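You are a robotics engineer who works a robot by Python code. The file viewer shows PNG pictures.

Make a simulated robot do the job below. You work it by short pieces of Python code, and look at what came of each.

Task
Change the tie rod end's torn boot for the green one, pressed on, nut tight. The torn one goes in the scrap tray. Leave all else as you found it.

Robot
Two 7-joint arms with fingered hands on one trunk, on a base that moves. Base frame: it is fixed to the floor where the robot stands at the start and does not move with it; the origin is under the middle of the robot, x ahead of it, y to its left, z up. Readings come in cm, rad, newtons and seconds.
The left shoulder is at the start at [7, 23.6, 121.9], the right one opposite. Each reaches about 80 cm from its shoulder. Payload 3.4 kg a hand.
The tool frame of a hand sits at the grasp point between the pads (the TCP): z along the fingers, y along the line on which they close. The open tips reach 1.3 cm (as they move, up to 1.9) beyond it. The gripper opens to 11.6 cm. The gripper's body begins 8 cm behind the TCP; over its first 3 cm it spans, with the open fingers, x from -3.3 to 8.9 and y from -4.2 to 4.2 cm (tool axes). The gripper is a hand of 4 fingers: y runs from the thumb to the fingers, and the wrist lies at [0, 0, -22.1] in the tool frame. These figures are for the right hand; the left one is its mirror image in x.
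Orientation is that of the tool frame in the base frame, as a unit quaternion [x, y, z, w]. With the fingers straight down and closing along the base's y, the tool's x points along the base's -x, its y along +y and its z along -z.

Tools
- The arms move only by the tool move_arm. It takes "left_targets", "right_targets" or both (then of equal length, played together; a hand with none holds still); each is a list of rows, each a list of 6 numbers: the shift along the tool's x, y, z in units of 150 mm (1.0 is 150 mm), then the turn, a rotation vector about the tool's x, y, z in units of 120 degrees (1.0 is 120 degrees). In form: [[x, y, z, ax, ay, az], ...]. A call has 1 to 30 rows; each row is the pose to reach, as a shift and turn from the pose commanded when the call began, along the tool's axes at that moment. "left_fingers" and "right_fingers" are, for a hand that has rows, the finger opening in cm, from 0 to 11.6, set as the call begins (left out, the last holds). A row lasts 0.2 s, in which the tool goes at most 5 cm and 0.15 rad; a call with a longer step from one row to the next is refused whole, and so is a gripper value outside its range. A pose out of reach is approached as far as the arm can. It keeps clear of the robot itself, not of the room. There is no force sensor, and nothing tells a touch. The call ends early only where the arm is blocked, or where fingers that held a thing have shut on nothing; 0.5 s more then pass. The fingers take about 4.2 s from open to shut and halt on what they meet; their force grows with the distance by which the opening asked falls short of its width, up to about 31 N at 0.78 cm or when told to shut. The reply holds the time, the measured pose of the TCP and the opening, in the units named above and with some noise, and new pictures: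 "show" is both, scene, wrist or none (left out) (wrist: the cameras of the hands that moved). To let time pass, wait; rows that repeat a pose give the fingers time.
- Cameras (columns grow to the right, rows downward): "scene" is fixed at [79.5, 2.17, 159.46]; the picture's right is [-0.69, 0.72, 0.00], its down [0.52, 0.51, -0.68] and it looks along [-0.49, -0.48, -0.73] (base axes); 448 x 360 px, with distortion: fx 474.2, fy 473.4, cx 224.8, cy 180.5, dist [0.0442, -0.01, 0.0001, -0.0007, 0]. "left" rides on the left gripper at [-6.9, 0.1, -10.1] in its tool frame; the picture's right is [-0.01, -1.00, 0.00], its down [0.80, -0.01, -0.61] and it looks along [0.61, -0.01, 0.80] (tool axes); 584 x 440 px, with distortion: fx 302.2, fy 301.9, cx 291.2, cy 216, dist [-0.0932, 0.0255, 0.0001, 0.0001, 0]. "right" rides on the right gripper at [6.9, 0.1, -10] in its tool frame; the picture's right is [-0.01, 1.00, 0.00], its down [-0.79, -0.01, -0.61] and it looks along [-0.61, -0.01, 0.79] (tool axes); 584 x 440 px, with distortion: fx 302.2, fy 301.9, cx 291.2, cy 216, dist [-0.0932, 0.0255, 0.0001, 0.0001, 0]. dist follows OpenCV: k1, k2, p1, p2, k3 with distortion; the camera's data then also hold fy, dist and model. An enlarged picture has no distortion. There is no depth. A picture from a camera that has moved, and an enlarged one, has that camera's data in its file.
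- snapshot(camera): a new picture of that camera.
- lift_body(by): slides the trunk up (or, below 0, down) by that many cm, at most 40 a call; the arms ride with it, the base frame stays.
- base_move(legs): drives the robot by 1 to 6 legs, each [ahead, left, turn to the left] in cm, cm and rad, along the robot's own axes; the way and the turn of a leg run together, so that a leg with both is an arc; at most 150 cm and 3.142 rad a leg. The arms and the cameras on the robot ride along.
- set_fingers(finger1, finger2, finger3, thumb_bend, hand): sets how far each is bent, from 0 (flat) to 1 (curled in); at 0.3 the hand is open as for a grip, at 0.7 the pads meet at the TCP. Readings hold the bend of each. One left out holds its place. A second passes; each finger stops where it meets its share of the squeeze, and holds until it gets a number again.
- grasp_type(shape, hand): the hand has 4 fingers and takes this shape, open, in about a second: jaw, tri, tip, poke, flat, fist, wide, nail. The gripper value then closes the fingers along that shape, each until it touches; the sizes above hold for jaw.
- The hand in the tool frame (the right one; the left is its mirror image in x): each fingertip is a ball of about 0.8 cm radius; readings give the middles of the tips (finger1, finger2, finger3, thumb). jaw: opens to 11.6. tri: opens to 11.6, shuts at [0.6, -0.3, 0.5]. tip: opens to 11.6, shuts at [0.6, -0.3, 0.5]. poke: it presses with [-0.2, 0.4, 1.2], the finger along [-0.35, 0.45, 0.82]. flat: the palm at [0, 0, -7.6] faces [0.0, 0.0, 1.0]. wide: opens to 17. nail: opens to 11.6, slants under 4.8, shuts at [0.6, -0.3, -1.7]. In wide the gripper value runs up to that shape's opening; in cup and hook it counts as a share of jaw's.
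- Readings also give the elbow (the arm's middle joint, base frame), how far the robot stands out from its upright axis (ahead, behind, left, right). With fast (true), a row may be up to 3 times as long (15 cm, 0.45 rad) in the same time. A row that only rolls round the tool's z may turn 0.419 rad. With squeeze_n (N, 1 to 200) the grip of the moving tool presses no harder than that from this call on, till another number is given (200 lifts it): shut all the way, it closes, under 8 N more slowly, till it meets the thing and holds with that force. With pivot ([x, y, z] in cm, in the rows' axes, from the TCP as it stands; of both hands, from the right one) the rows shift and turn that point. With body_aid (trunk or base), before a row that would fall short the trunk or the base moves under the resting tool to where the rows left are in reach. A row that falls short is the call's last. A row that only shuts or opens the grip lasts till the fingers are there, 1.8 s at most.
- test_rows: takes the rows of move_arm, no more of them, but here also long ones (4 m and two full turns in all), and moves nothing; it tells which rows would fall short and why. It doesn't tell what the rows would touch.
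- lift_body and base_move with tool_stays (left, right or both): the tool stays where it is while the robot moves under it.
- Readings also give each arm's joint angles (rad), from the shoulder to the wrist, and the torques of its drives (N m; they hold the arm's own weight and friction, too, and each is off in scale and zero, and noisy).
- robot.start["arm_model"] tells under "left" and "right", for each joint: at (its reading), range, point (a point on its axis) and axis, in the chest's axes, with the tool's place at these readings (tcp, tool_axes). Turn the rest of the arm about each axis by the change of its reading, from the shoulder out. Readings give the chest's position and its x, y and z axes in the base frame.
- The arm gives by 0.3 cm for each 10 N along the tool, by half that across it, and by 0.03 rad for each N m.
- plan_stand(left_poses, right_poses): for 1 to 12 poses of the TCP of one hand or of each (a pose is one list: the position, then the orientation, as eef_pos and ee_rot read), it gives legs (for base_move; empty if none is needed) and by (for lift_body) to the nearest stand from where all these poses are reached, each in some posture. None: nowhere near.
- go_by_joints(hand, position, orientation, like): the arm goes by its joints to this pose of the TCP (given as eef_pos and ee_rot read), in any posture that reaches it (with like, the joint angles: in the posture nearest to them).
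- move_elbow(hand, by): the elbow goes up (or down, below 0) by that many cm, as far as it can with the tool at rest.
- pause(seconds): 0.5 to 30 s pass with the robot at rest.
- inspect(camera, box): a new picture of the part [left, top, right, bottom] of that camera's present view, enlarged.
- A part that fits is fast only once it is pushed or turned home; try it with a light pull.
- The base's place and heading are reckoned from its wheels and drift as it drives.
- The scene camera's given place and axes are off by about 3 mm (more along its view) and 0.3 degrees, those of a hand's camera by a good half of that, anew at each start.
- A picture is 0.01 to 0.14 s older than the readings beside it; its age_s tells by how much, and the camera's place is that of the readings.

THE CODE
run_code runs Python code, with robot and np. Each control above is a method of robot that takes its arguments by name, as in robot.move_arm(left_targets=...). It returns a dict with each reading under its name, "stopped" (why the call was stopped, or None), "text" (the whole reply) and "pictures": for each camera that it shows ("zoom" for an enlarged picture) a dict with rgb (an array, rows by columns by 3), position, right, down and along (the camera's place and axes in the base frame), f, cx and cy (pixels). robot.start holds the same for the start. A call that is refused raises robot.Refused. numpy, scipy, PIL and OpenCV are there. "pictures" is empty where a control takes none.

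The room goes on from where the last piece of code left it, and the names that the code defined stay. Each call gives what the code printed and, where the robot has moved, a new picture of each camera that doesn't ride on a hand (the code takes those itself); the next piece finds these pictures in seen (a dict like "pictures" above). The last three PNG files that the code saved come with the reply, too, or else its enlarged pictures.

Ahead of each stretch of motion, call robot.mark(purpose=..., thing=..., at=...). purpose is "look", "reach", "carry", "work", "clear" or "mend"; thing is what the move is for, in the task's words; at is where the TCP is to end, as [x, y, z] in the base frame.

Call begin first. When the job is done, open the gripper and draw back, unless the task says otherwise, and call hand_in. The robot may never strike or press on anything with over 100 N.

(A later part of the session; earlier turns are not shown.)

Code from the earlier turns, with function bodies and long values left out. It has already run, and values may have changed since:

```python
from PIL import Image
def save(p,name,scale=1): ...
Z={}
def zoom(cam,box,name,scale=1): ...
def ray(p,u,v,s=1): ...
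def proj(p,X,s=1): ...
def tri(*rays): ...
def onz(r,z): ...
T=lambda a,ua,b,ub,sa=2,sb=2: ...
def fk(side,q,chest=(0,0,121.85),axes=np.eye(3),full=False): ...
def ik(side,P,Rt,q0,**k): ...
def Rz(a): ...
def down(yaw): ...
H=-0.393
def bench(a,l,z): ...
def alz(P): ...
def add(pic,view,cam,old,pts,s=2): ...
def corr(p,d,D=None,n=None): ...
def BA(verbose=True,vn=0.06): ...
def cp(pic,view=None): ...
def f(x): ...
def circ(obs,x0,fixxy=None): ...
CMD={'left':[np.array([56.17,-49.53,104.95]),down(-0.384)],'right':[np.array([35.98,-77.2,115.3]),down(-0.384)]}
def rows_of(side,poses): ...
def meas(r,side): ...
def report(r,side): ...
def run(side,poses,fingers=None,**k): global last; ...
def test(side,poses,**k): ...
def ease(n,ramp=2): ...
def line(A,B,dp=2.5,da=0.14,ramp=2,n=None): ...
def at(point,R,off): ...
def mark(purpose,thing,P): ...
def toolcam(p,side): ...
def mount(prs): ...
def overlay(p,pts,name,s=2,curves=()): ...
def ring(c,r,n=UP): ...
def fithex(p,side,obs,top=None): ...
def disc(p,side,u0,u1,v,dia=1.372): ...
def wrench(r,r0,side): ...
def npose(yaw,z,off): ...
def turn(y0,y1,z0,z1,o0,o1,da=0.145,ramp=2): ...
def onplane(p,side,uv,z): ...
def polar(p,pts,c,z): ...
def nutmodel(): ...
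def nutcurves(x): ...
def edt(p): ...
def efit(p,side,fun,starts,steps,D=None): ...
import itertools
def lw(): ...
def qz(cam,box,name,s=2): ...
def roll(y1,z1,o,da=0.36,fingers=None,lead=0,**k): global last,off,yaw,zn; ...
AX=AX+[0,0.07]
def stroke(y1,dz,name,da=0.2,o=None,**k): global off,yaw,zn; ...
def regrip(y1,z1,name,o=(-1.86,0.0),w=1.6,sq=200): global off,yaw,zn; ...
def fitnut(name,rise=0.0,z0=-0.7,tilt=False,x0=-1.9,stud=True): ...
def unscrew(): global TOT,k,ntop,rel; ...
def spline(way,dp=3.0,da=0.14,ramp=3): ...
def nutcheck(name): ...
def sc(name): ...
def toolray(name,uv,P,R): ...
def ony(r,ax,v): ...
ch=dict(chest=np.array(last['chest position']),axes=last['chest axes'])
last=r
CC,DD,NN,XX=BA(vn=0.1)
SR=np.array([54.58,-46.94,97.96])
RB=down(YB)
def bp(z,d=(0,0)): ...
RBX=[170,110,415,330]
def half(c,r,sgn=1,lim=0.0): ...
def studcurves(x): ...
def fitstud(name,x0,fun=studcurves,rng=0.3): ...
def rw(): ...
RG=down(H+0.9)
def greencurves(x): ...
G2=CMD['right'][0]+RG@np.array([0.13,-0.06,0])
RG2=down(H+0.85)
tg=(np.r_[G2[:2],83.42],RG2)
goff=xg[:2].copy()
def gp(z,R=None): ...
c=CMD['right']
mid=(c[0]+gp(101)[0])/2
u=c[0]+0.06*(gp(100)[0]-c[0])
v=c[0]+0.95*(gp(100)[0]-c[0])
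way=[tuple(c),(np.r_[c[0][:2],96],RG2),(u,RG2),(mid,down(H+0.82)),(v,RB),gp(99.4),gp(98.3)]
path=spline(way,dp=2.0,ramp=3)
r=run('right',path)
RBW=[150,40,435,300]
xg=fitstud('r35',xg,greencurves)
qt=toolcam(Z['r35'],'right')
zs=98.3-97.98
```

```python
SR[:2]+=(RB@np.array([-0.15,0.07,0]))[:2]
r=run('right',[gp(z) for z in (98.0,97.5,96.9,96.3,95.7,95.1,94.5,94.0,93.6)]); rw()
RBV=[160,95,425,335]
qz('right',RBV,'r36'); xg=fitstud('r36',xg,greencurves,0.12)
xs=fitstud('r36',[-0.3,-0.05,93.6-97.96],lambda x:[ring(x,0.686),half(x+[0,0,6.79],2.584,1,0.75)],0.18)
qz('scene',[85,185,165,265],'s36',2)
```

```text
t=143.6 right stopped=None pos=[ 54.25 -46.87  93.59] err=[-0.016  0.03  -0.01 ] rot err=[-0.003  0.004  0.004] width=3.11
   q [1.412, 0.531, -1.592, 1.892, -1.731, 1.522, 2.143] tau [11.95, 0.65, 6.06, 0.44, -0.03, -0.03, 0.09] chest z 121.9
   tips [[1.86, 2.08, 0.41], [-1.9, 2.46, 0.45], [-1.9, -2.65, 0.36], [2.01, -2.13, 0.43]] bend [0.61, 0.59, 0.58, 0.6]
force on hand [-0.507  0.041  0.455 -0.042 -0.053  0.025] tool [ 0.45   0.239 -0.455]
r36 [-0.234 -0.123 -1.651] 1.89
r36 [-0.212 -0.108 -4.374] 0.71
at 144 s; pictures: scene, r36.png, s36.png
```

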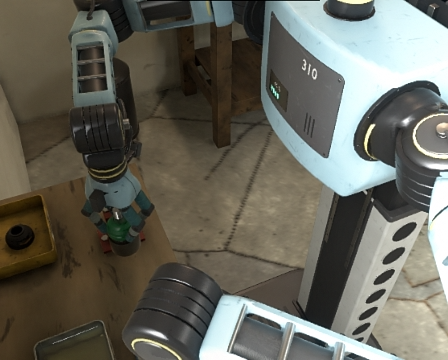

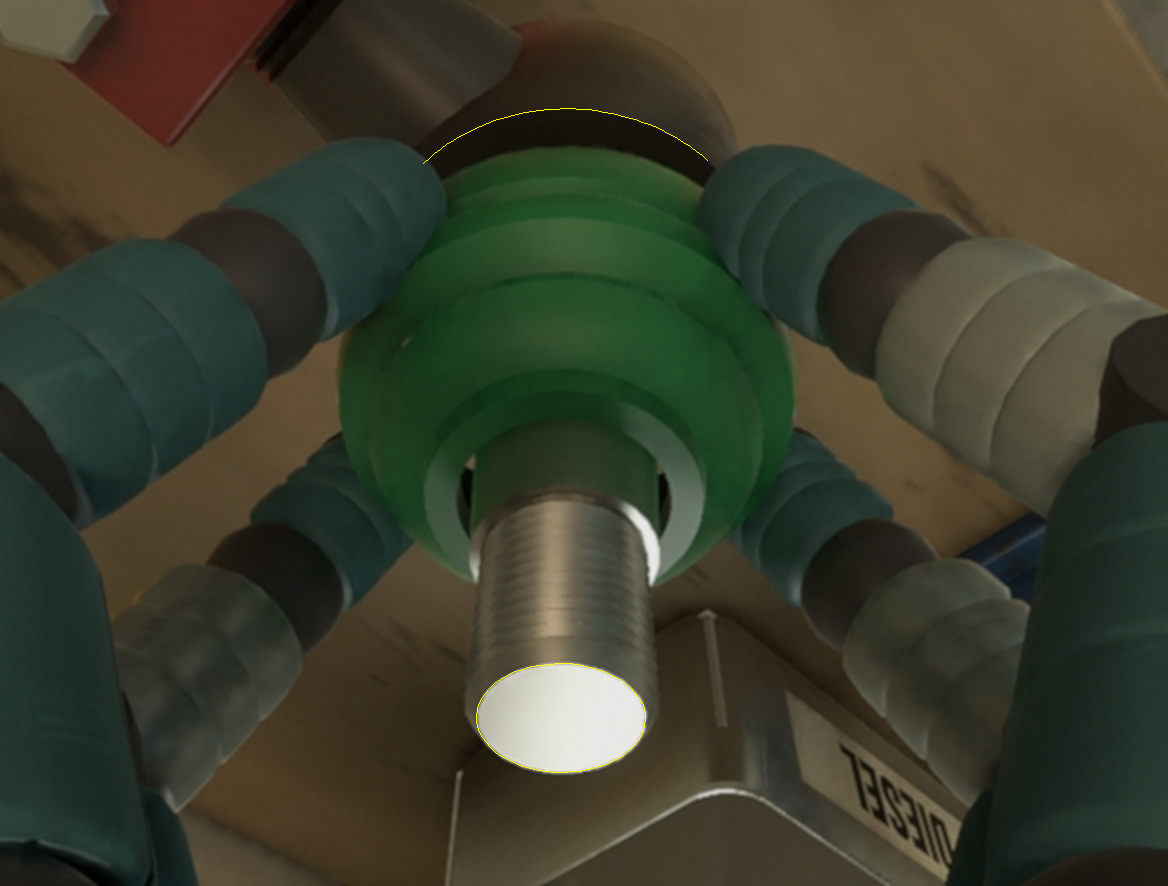

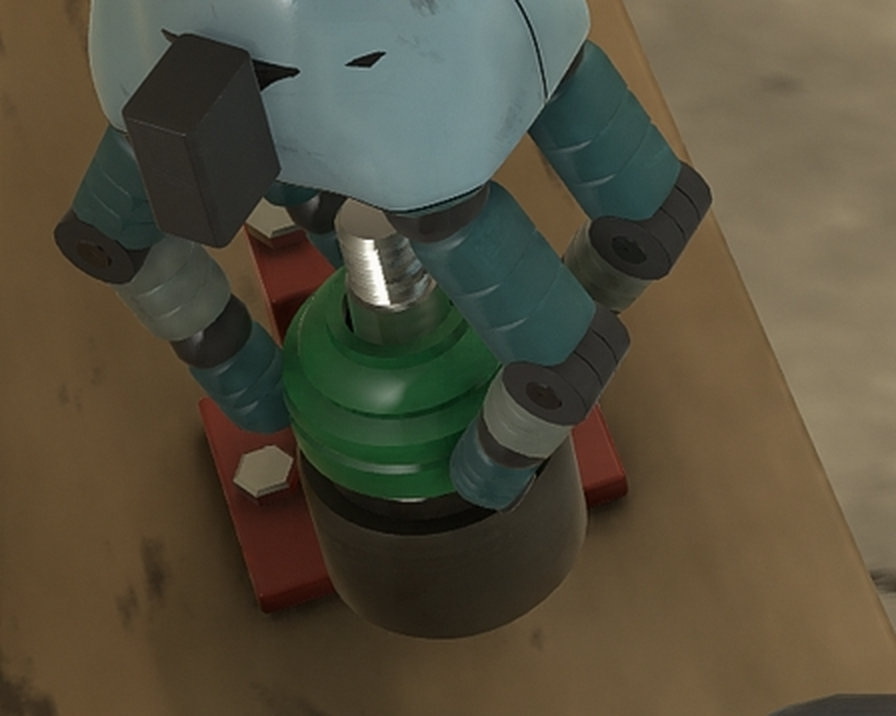

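```python
mark('work','green boot',gp(92.5)[0])
r=run('right',[gp(z) for z in (93.35,93.1,92.85,92.6,92.35,92.1,91.9,91.8,91.8)]); rw()
def bootcheck(n):
    global xg,xs
    qz('right',RBV,'r'+n)
    xs=fitstud('r'+n,[-0.22,-0.1,last['right_eef_pos'][2]-97.96],lambda x:[ring(x,0.686),half(x+[0,0,6.79],2.584,1,0.75)],0.18)
    overlay(toolcam(Z['r'+n],'right'),[],'r'+n+'.png',curves=[half(xs+[0,0,3.78],1.42,1,-0.3),ring(xs,0.686)])
    qz('scene',[85,185,165,265],'s'+n,2)
bootcheck('37')
```

```text
t=146.0 right stopped=None pos=[ 54.25 -46.92  92.5 ] err=[-0.016 -0.02   0.7  ] rot err=[-0.006 -0.001  0.002] width=3.22
   q [1.391, 0.525, -1.607, 1.878, -1.761, 1.501, 2.14] tau [7.04, -0.09, 1.72, 0.2, 0.05, -0.7, 0.07] chest z 122.06
   tips [[1.85, 2.1, 0.32], [-1.9, 2.46, 0.45], [-1.9, -2.65, 0.36], [2.01, -2.13, 0.43]] bend [0.62, 0.59, 0.58, 0.6]
force on hand [-1.699 -2.753 15.695 -0.005 -0.012  0.001] tool [  2.65   -1.855 -15.695]
r37 [-0.224 -0.148 -5.565] 1.31
at 146 s; pictures: scene, r37.png, s37.png
```

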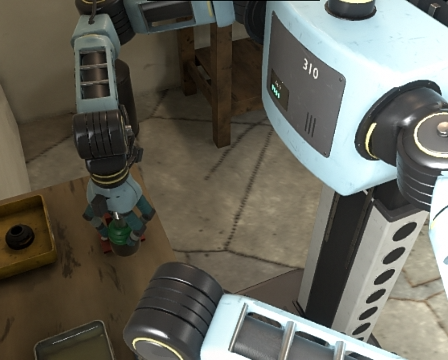

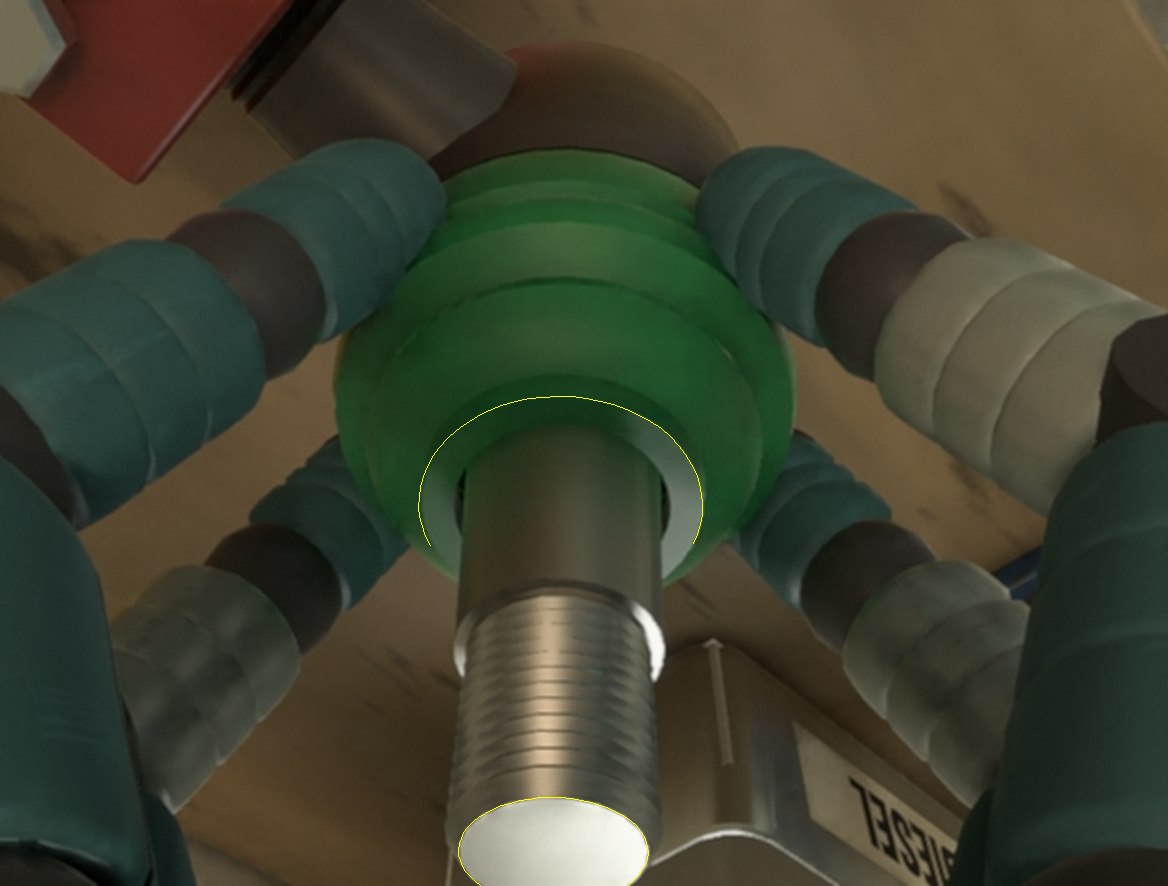

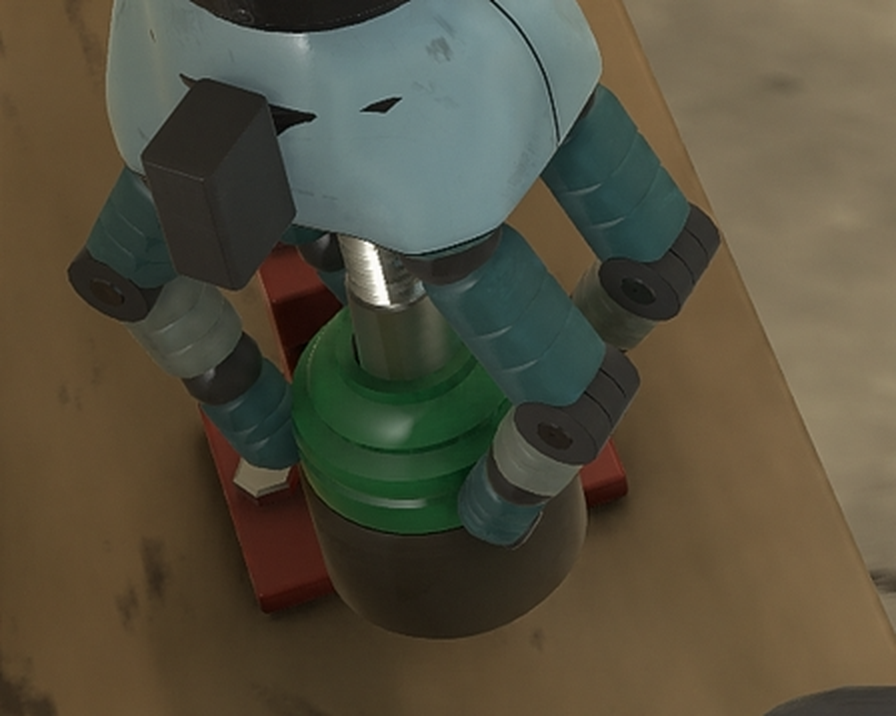

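```python
r=run('right',[gp(z) for z in (92.05,92.3,92.5,92.62,92.72,92.72)]); rw()
bootcheck('38')
```

```text
t=147.9 right stopped=None pos=[ 54.25 -46.99  92.56] err=[-0.016 -0.09  -0.16 ] rot err=[-0.003  0.004  0.002] width=3.22
   q [1.395, 0.531, -1.604, 1.888, -1.758, 1.504, 2.145] tau [14.13, 0.37, 8.03, 0.85, 0.2, 0.38, 0.07] chest z 121.94
   tips [[1.9, 2.12, 0.37], [-1.9, 2.46, 0.45], [-1.9, -2.65, 0.36], [1.94, -2.06, 0.35]] bend [0.62, 0.59, 0.58, 0.6]
force on hand [ 1.154  0.829 -7.284 -0.019 -0.098  0.007] tool [-1.387  0.304  7.284]
r38 [-0.254 -0.114 -5.45 ] 1.11
at 148 s; pictures: scene, r38.png, s38.png
```

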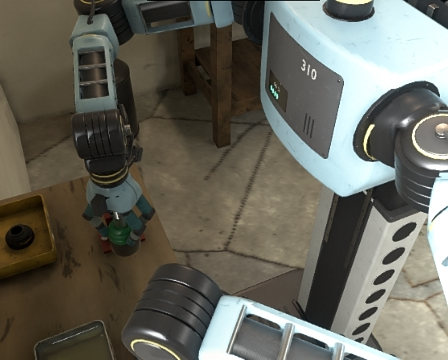

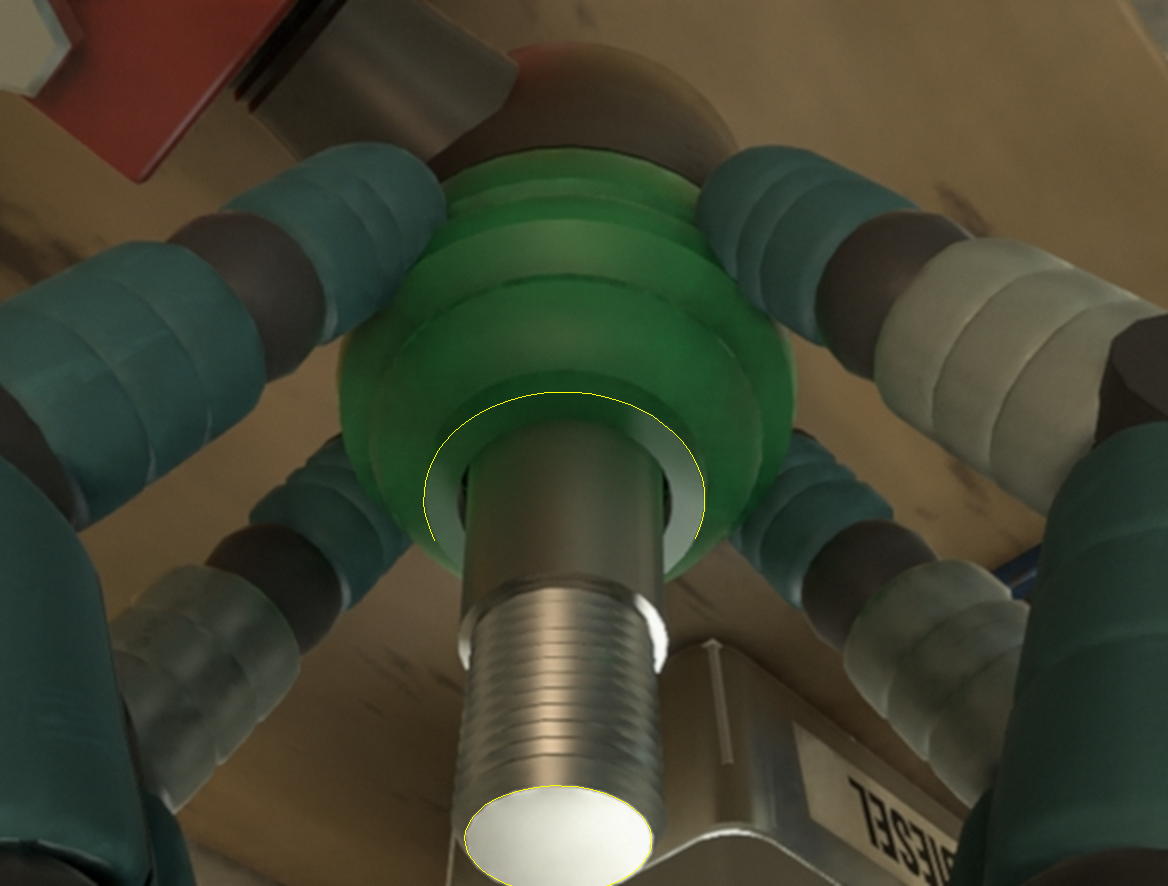

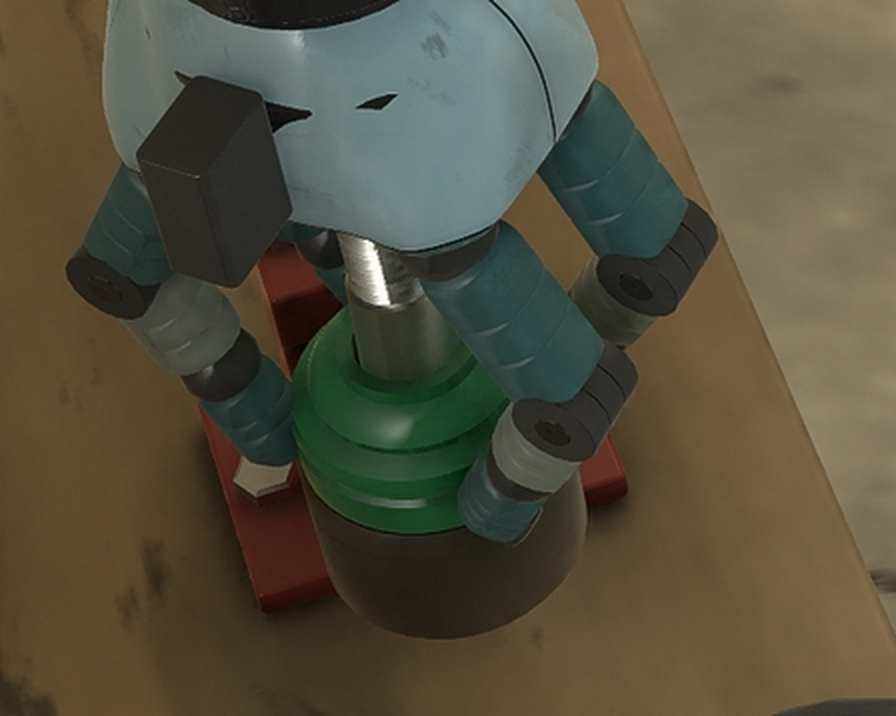

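```python
RP=down(H+0.9)
RPARK=(np.r_[SR[:2],104.5]+RP@np.array([20,0,0]),RP)
way=[gp(92.6),gp(99.5),(gp(101.8)[0]+RB@np.array([1.5,0,0]),RB),RPARK]
path=[gp(92.6)]*9+spline(way,dp=3.0,ramp=2); print(len(path)); test('right',path)
q,e=ik('right',*RPARK,np.array(last['right_joint angles']),**ch); print(q,e,alz(fk('right',q,full=True,**ch)[2][3]))
```

```text
21
right hand would fall short: row 20, 21 (row 20: joint 4 at its end (1 is at the shoulder); short by 0.7 cm and 0.0 rad; the last pose is in reach with the trunk moved by -5.0 cm; with body_aid the robot looks for a place from which the rows are in reach)
right fingertips at the last pose, as now bent (base frame): [[34.4, -55.6, 104.1], [37.5, -53.4, 104.1], [40.0, -57.9, 104.1], [36.5, -59.3, 104.1]]
[ 1.595  1.274 -1.386  2.513 -1.378  1.694  1.932] 1.0505982772639553 [ 45.265 -65.643 122.852]
at 148 s; pictures: scene
```

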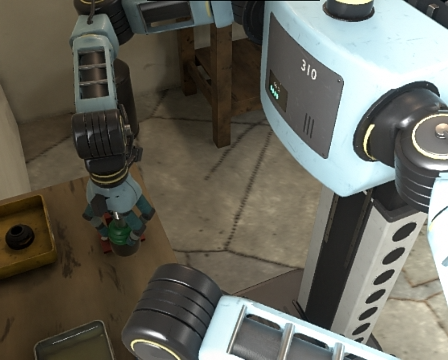

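```python
RP=down(H+1.06)
RPARK=(np.r_[SR[:2],104.5]+RP@np.array([20.5,0,0]),RP)
way=[gp(92.6),gp(99.5),(gp(101.8)[0]+RB@np.array([1.5,0,0]),RB),RPARK]
path=[gp(92.6)]*9+spline(way,dp=3.0,ramp=2)
t=robot.test_rows(right_targets=rows_of('right',path))['text']; print(t); assert t.startswith('every')
mark('clear','green boot',RPARK[0])
r=run('right',path,fingers=5.6,show='wrist')
xn=nutcheck('l39')
save(r['pictures']['right'],'r.png',1.5); Z['r39']=r['pictures']['right']
qz('scene',[85,185,165,265],'s39',2)
```

```text
every row is in reach
right fingertips at the last pose, as now bent (base frame): [[35.7, -59.0, 104.1], [38.4, -56.3, 104.1], [41.6, -60.4, 104.1], [38.3, -62.3, 104.1]]
t=152.8 right stopped=None pos=[ 38.23 -59.65 104.58] err=[-0.242 -0.158  0.08 ] rot err=[ 0.004  0.001 -0.001] width=5.64
   q [1.531, 1.363, -1.325, 2.485, -1.408, 1.698, 1.651] tau [6.53, 0.77, 4.69, -1.01, 0.04, 0.01, 0.05] chest z 121.93
   tips [[1.94, 3.57, 0.42], [-1.94, 3.73, 0.53], [-1.87, -3.61, 0.47], [1.89, -3.66, 0.57]] bend [0.51, 0.5, 0.51, 0.51]
l39 nut top [-1.893 -0.027 -0.005  0.54   0.001 -0.051] cost 0.85
at 153 s; pictures: scene, l39.png, r.png, s39.png
```

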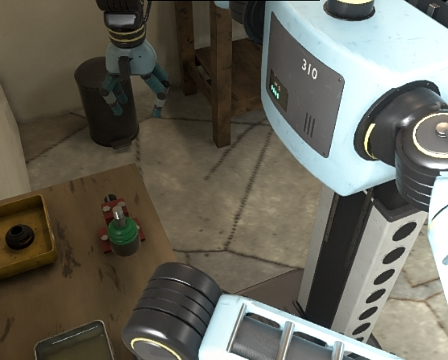

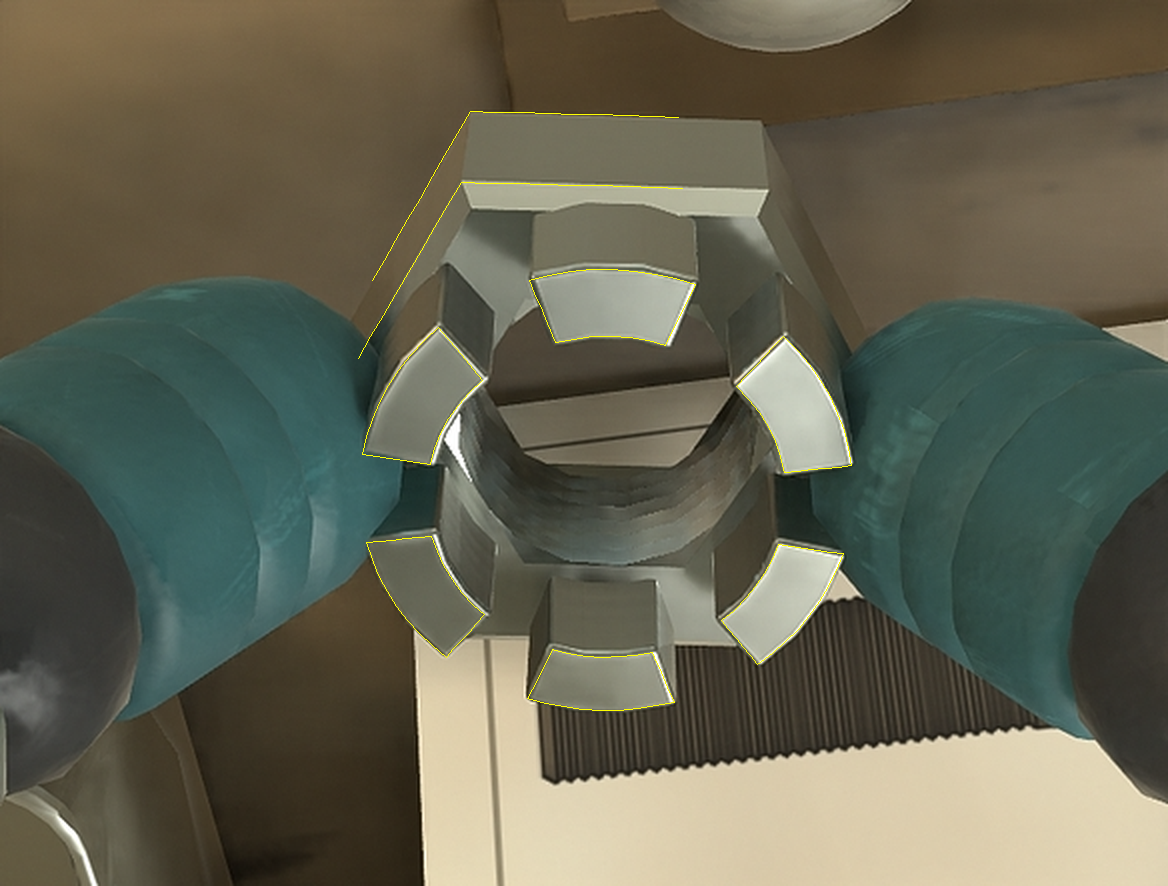

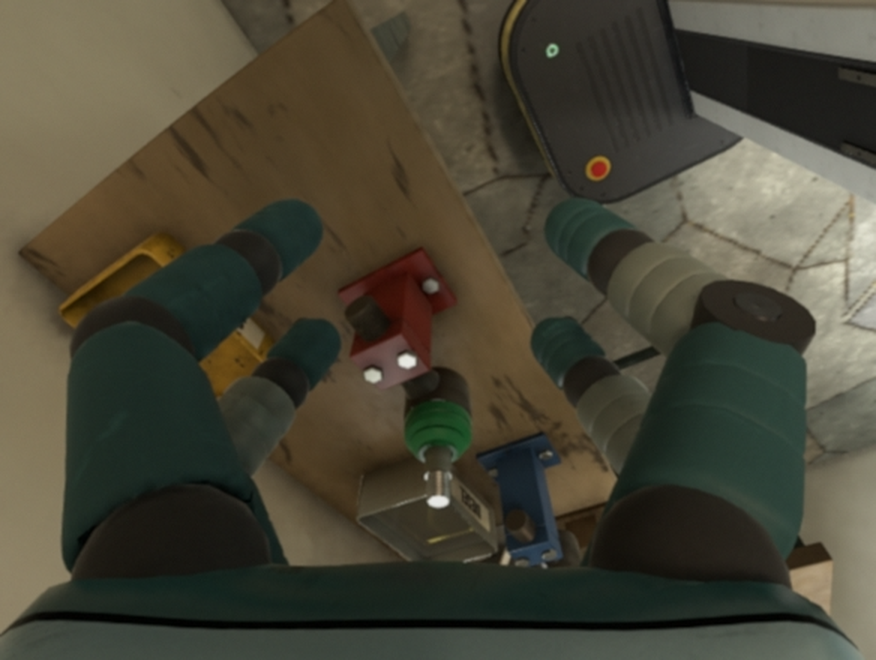

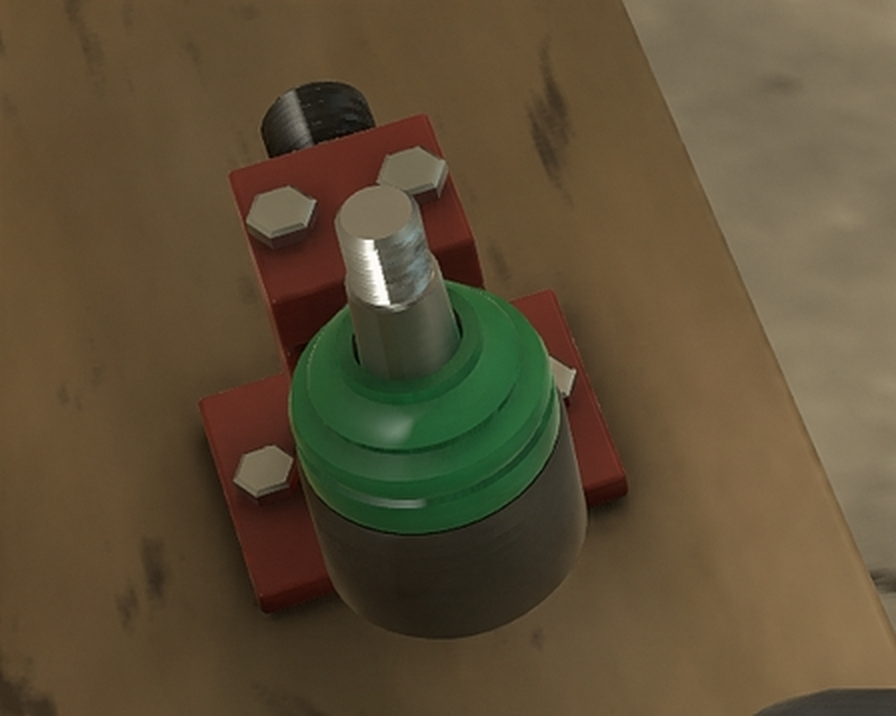

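```python
for n in ('l19b','l20','l21','l23','l24'): fitnut(n,stud=False,tilt=True)
def lstud(x): return [half(x,0.686,1,0.3),half(x+[0,0,1.9],0.915,-1,0.5)]
def fitl(name,x0,fun=lstud,rng=0.25):
    st=[np.array(x0)+d for d in itertools.product(np.arange(-rng,rng+.01,.04),np.arange(-rng,rng+.01,.04),[-.3,-.15,0,.15,.3])]
    c,x=efit(Z[name],'left',fun,st,[.05,.05,.08]); print(name,'stud',x,round(c,2)); overlay(toolcam(Z[name],'left'),[],name+'s.png',curves=fun(x)); return x
print('shoulder',circ([(sc('s_bare'),[(394,313),(347,288),(440,277),(425,303),(362,305)])],[54.6,-47,0.9,96],XX['stud'][:2]))
qt=toolcam(Z['l26'],'left')
for zs in (2.3,2.4,2.5): print(onz(ray(qt,605,414,2),zs)-[0.686,0,0],onz(ray(qt,605,21,2),zs+1.93)+[0.915,0,0],onz(ray(toolcam(Z['l25w'],'left'),588,142,2),zs+3.79)+[1.065,0,0])
fitl('l26',[-1.95,0,2.4])
```

```text
l19b nut top [-1.942 -0.016 -0.744  0.498 -0.008 -0.005] cost 0.96
l20 nut top [-1.916 -0.03  -0.689  0.535 -0.009 -0.005] cost 1.11
l21 nut top [-1.974  0.097 -0.722  0.526 -0.017 -0.009] cost 1.0
l23 nut top [-1.949 -0.009 -0.753  0.501 -0.008 -0.004] cost 0.98
l24 nut top [-1.975 -0.055 -0.694  0.497 -0.001 -0.003] cost 1.16
shoulder (array([  54.6  , -647.145,    0.885,   95.931]), np.float64(0.053))
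[-1.993 -0.02   2.3  ] [-1.96  -0.003  4.23 ] [-1.999 -0.001  6.09 ]
[-1.948 -0.02   2.4  ] [-1.932 -0.003  4.33 ] [-1.976 -0.001  6.19 ]
[-1.903 -0.021  2.5  ] [-1.904 -0.003  4.43 ] [-1.952 -0.001  6.29 ]
l26 stud [-1.938 -0.01   2.407] 0.42
at 153 s; pictures: l23.png, l24.png, l26s.png
```

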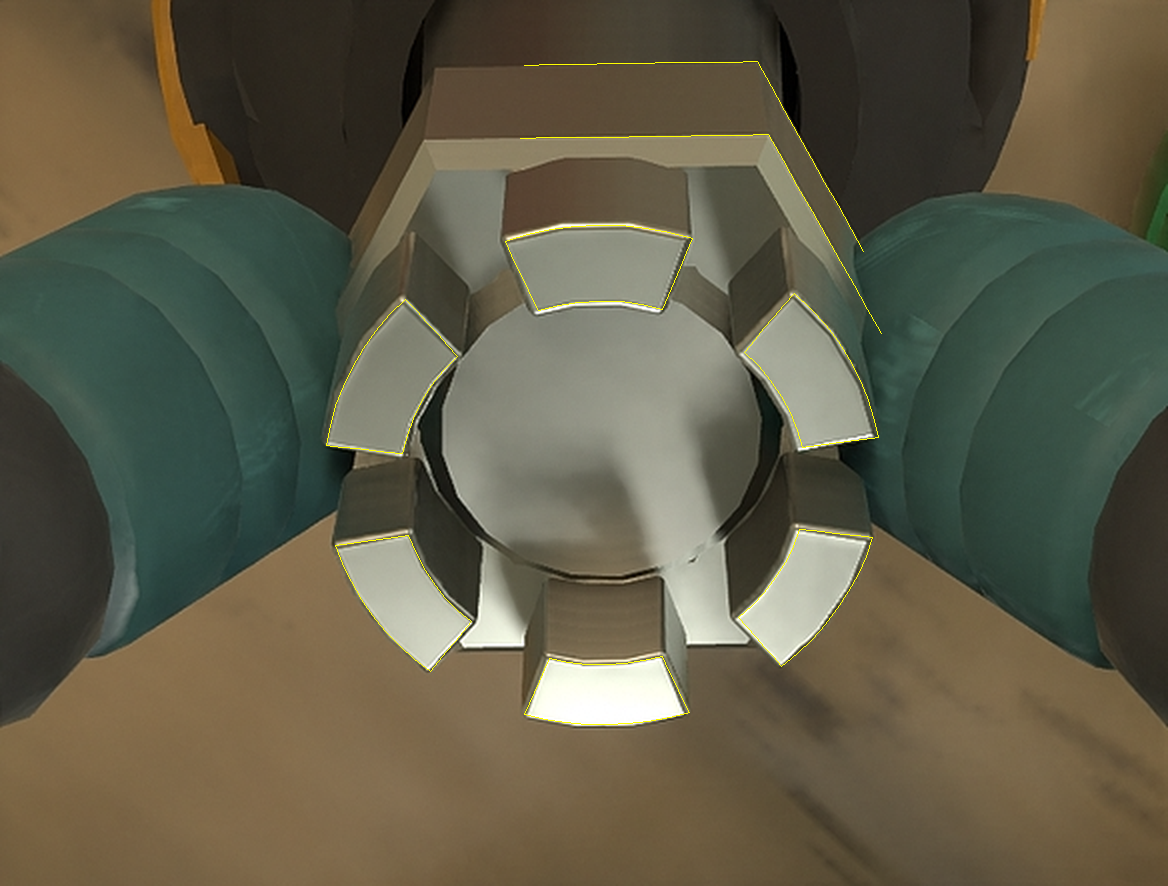

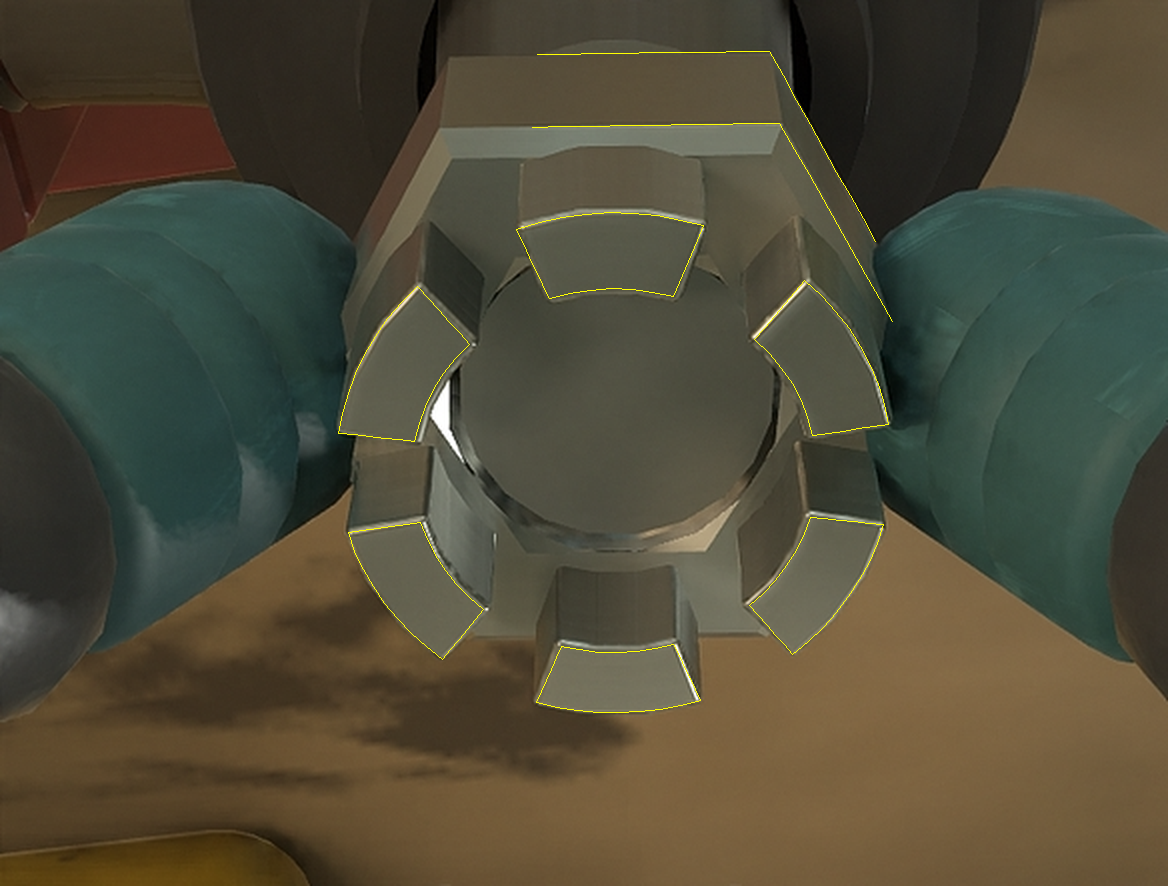

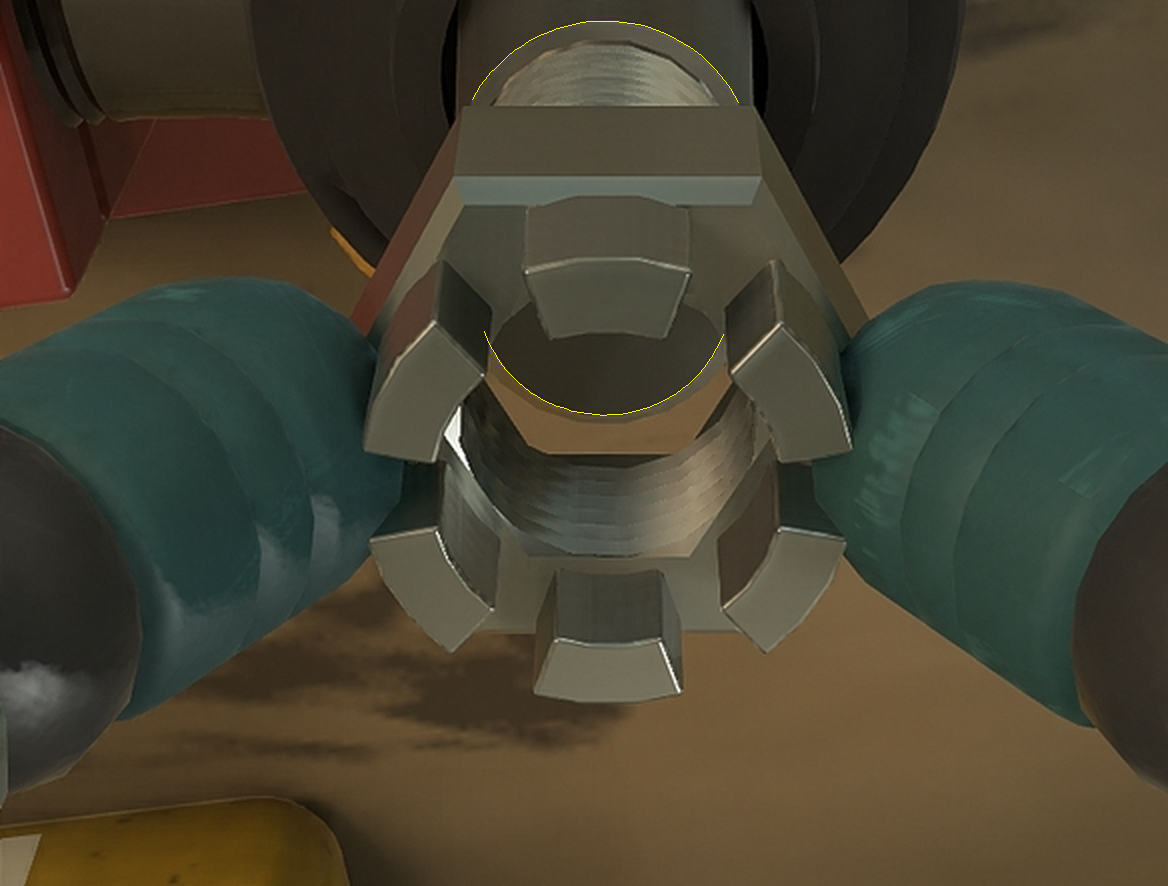

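```python
yaw=2.6; zn=99.75; off=(-1.94,-0.02)
tg=npose(yaw,zn,off)
way=[tuple(CMD['left']),(tg[0]+bench(-0.3,6,1.6),tg[1]),(tg[0]+bench(0,0.8,0.9),tg[1]),tg]
path=spline(way,dp=3.2); print(len(path))
mark('carry','nut',npose(yaw,97.9,off)[0])
r=run('left',path); lw(); free2=r
xn=nutcheck('l40'); xs=fitl('l40',[-1.95,0,2.3])
RS=[255,300,330,365]
p=qz('right',RS,'r40'); Image.fromarray(p['rgb']).rotate(180).resize((1168,886),Image.LANCZOS).save('r40.png')
```

```text
13
t=156.6 left stopped=None pos=[ 56.35 -47.84 100.22] err=[-0.078  0.105 -0.03 ] rot err=[ 0.002 -0.001  0.001] width=1.83
   q [1.396, 0.079, -1.361, 1.485, -1.765, 1.747, 2.784] tau [12.12, -0.11, 5.36, 1.12, 0.09, 0.0, 0.0] chest z 121.87
   tips [[-1.91, 1.67, 0.42], [1.85, 0.7, 0.13], [1.91, -0.62, 0.08], [-1.86, -1.76, 0.36]] bend [0.64, 0.71, 0.71, 0.63]
force on hand [ 0.528 -0.583 -0.525  0.021  0.089  0.016] tool [0.753 0.228 0.525]
l40 nut top [-1.9   -0.024 -0.007  0.548  0.001 -0.044] cost 1.15
l40 stud [-2.09   0.096  2.254] 0.76
at 157 s; pictures: scene, l40.png, l40s.png, r40.png
```

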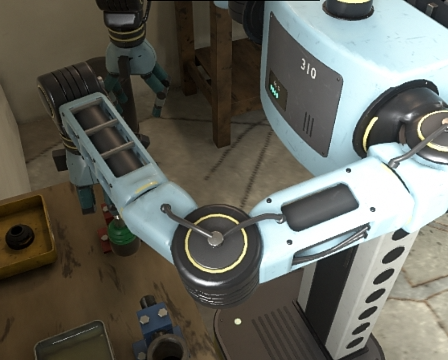

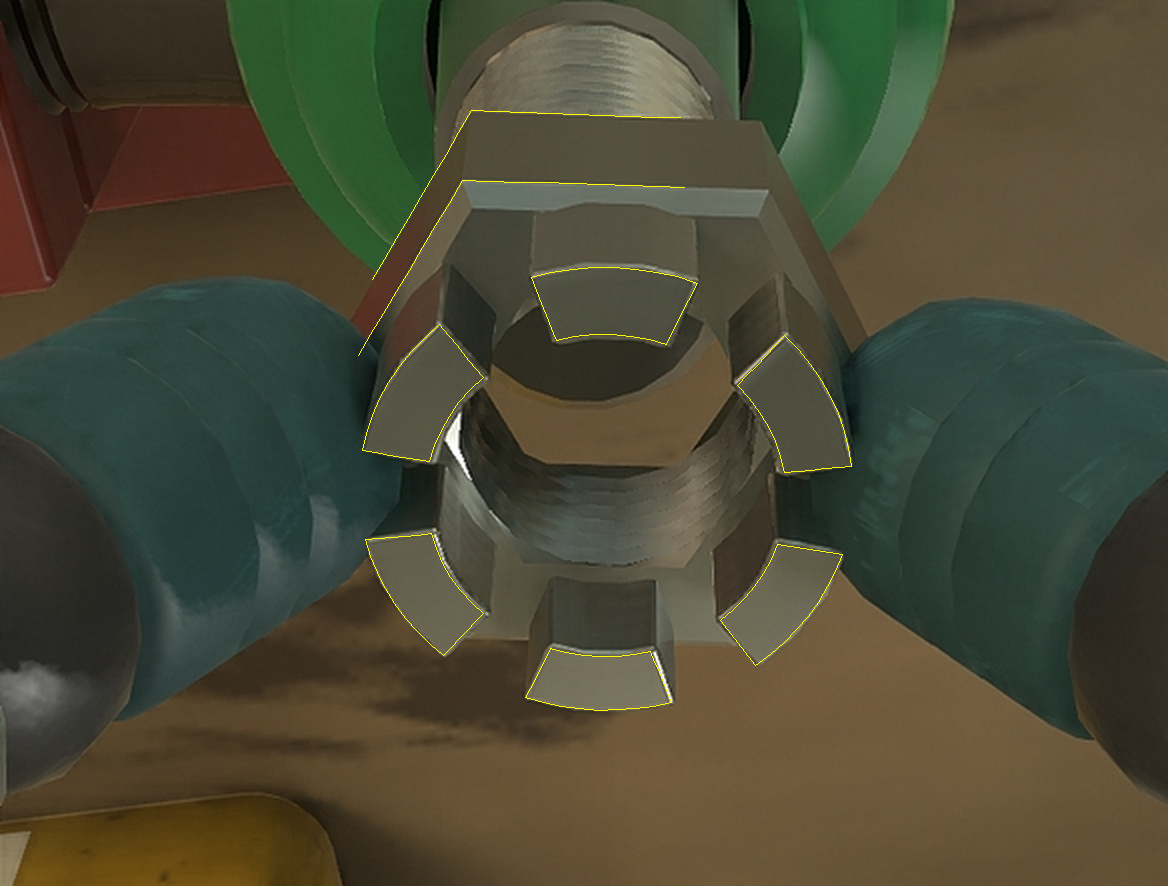

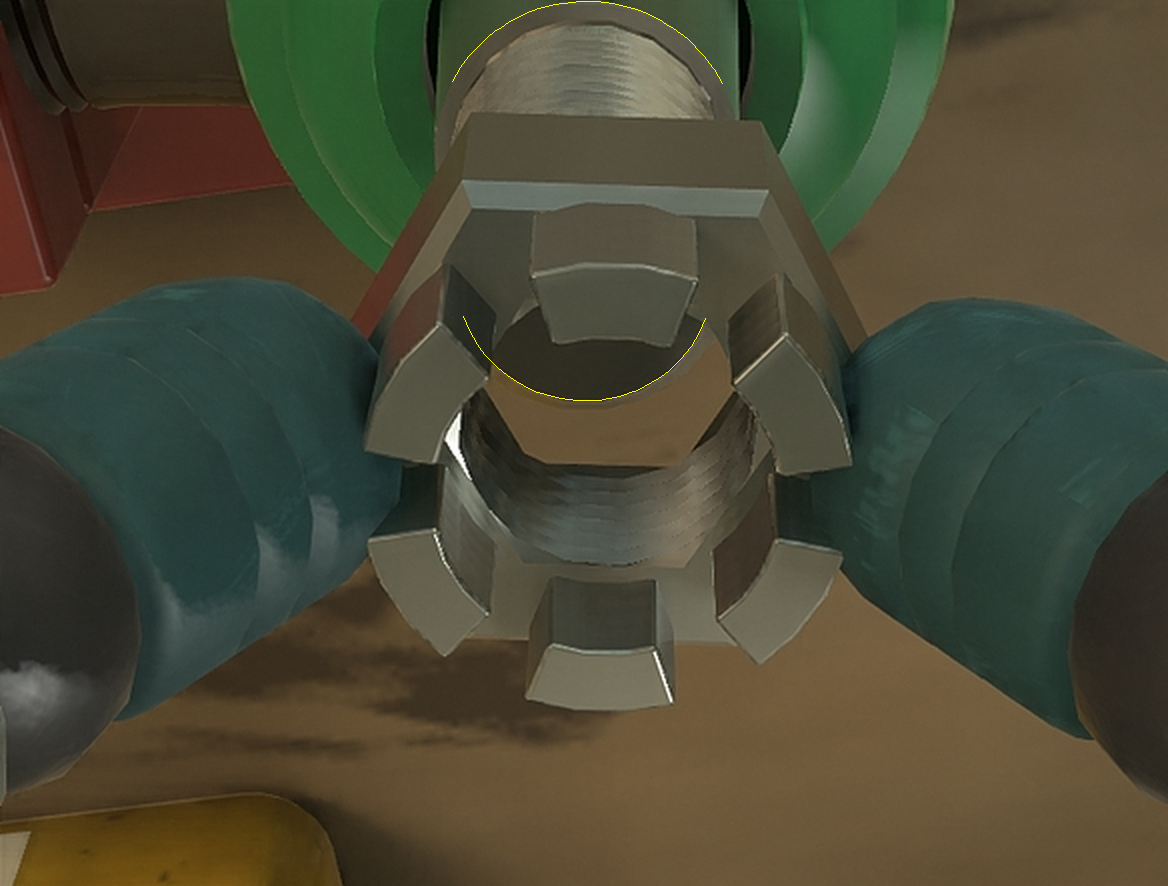

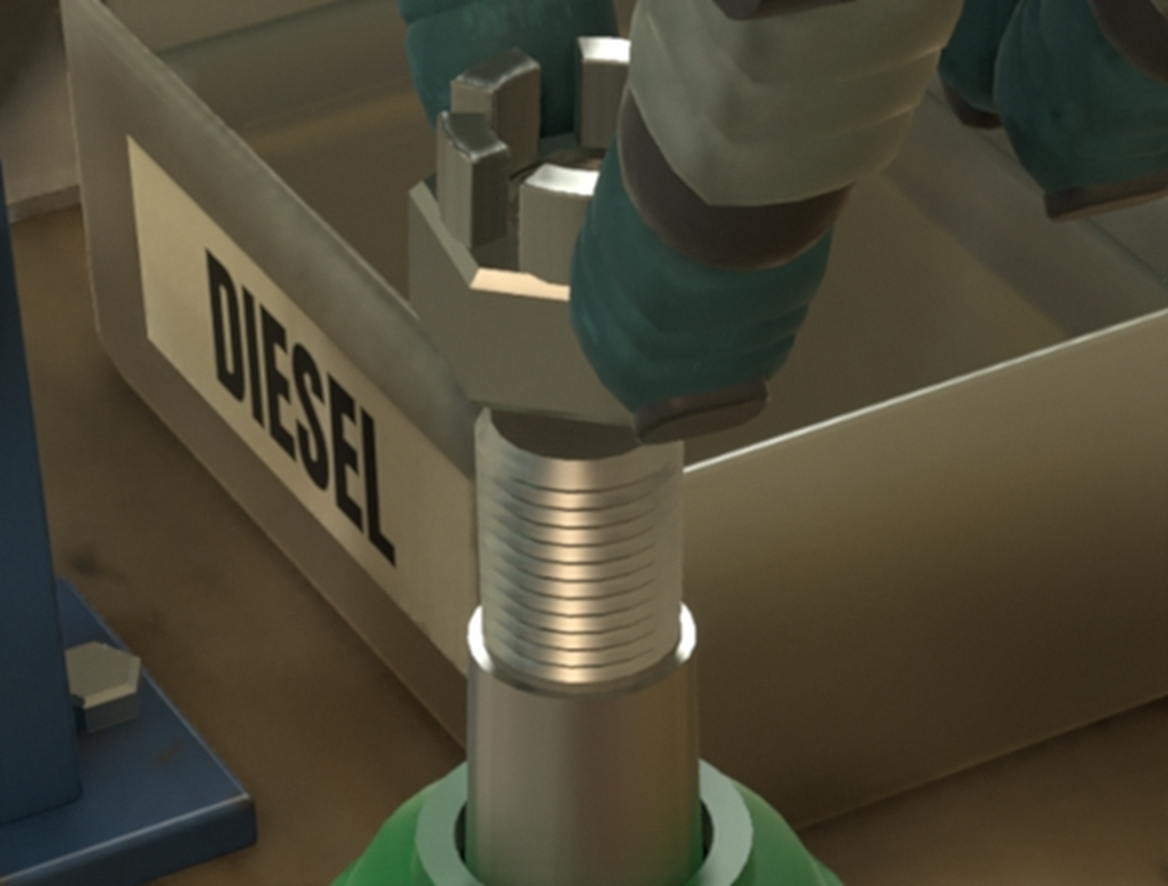

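```python
AX0=AX.copy()
AX=AX+(down(yaw)@np.array([-0.12,0.12,0]))[:2]
r=run('left',[npose(yaw,z,off) for z in (99.6,99.45,99.3)]); zn=99.3; lw()
xn=nutcheck('l41'); xs=fitl('l41',[-1.95,0,1.8],rng=0.16)
def side(name):
    p=qz('right',RS,name); Image.fromarray(p['rgb']).rotate(180).resize((1168,886),Image.LANCZOS).save(name+'.png')
side('r41')
```

```text
t=157.8 left stopped=None pos=[ 56.07 -47.83  99.68] err=[-0.193  0.156 -0.12 ] rot err=[ 0.002 -0.001  0.001] width=1.83
   q [1.389, 0.075, -1.368, 1.489, -1.77, 1.742, 2.791] tau [12.21, -0.54, 5.61, 1.02, 0.12, 0.04, 0.04] chest z 121.87
   tips [[-1.91, 1.67, 0.42], [1.85, 0.7, 0.13], [1.91, -0.62, 0.08], [-1.93, -1.75, 0.45]] bend [0.64, 0.71, 0.71, 0.63]
force on hand [ 0.737 -0.576 -1.231 -0.019  0.101 -0.025] tool [0.929 0.114 1.231]
l41 nut top [-1.943 -0.031 -0.012  0.512  0.006 -0.057] cost 1.07
l41 stud [-1.895 -0.123  1.795] 1.72
at 158 s; pictures: scene, l41.png, l41s.png, r41.png
```

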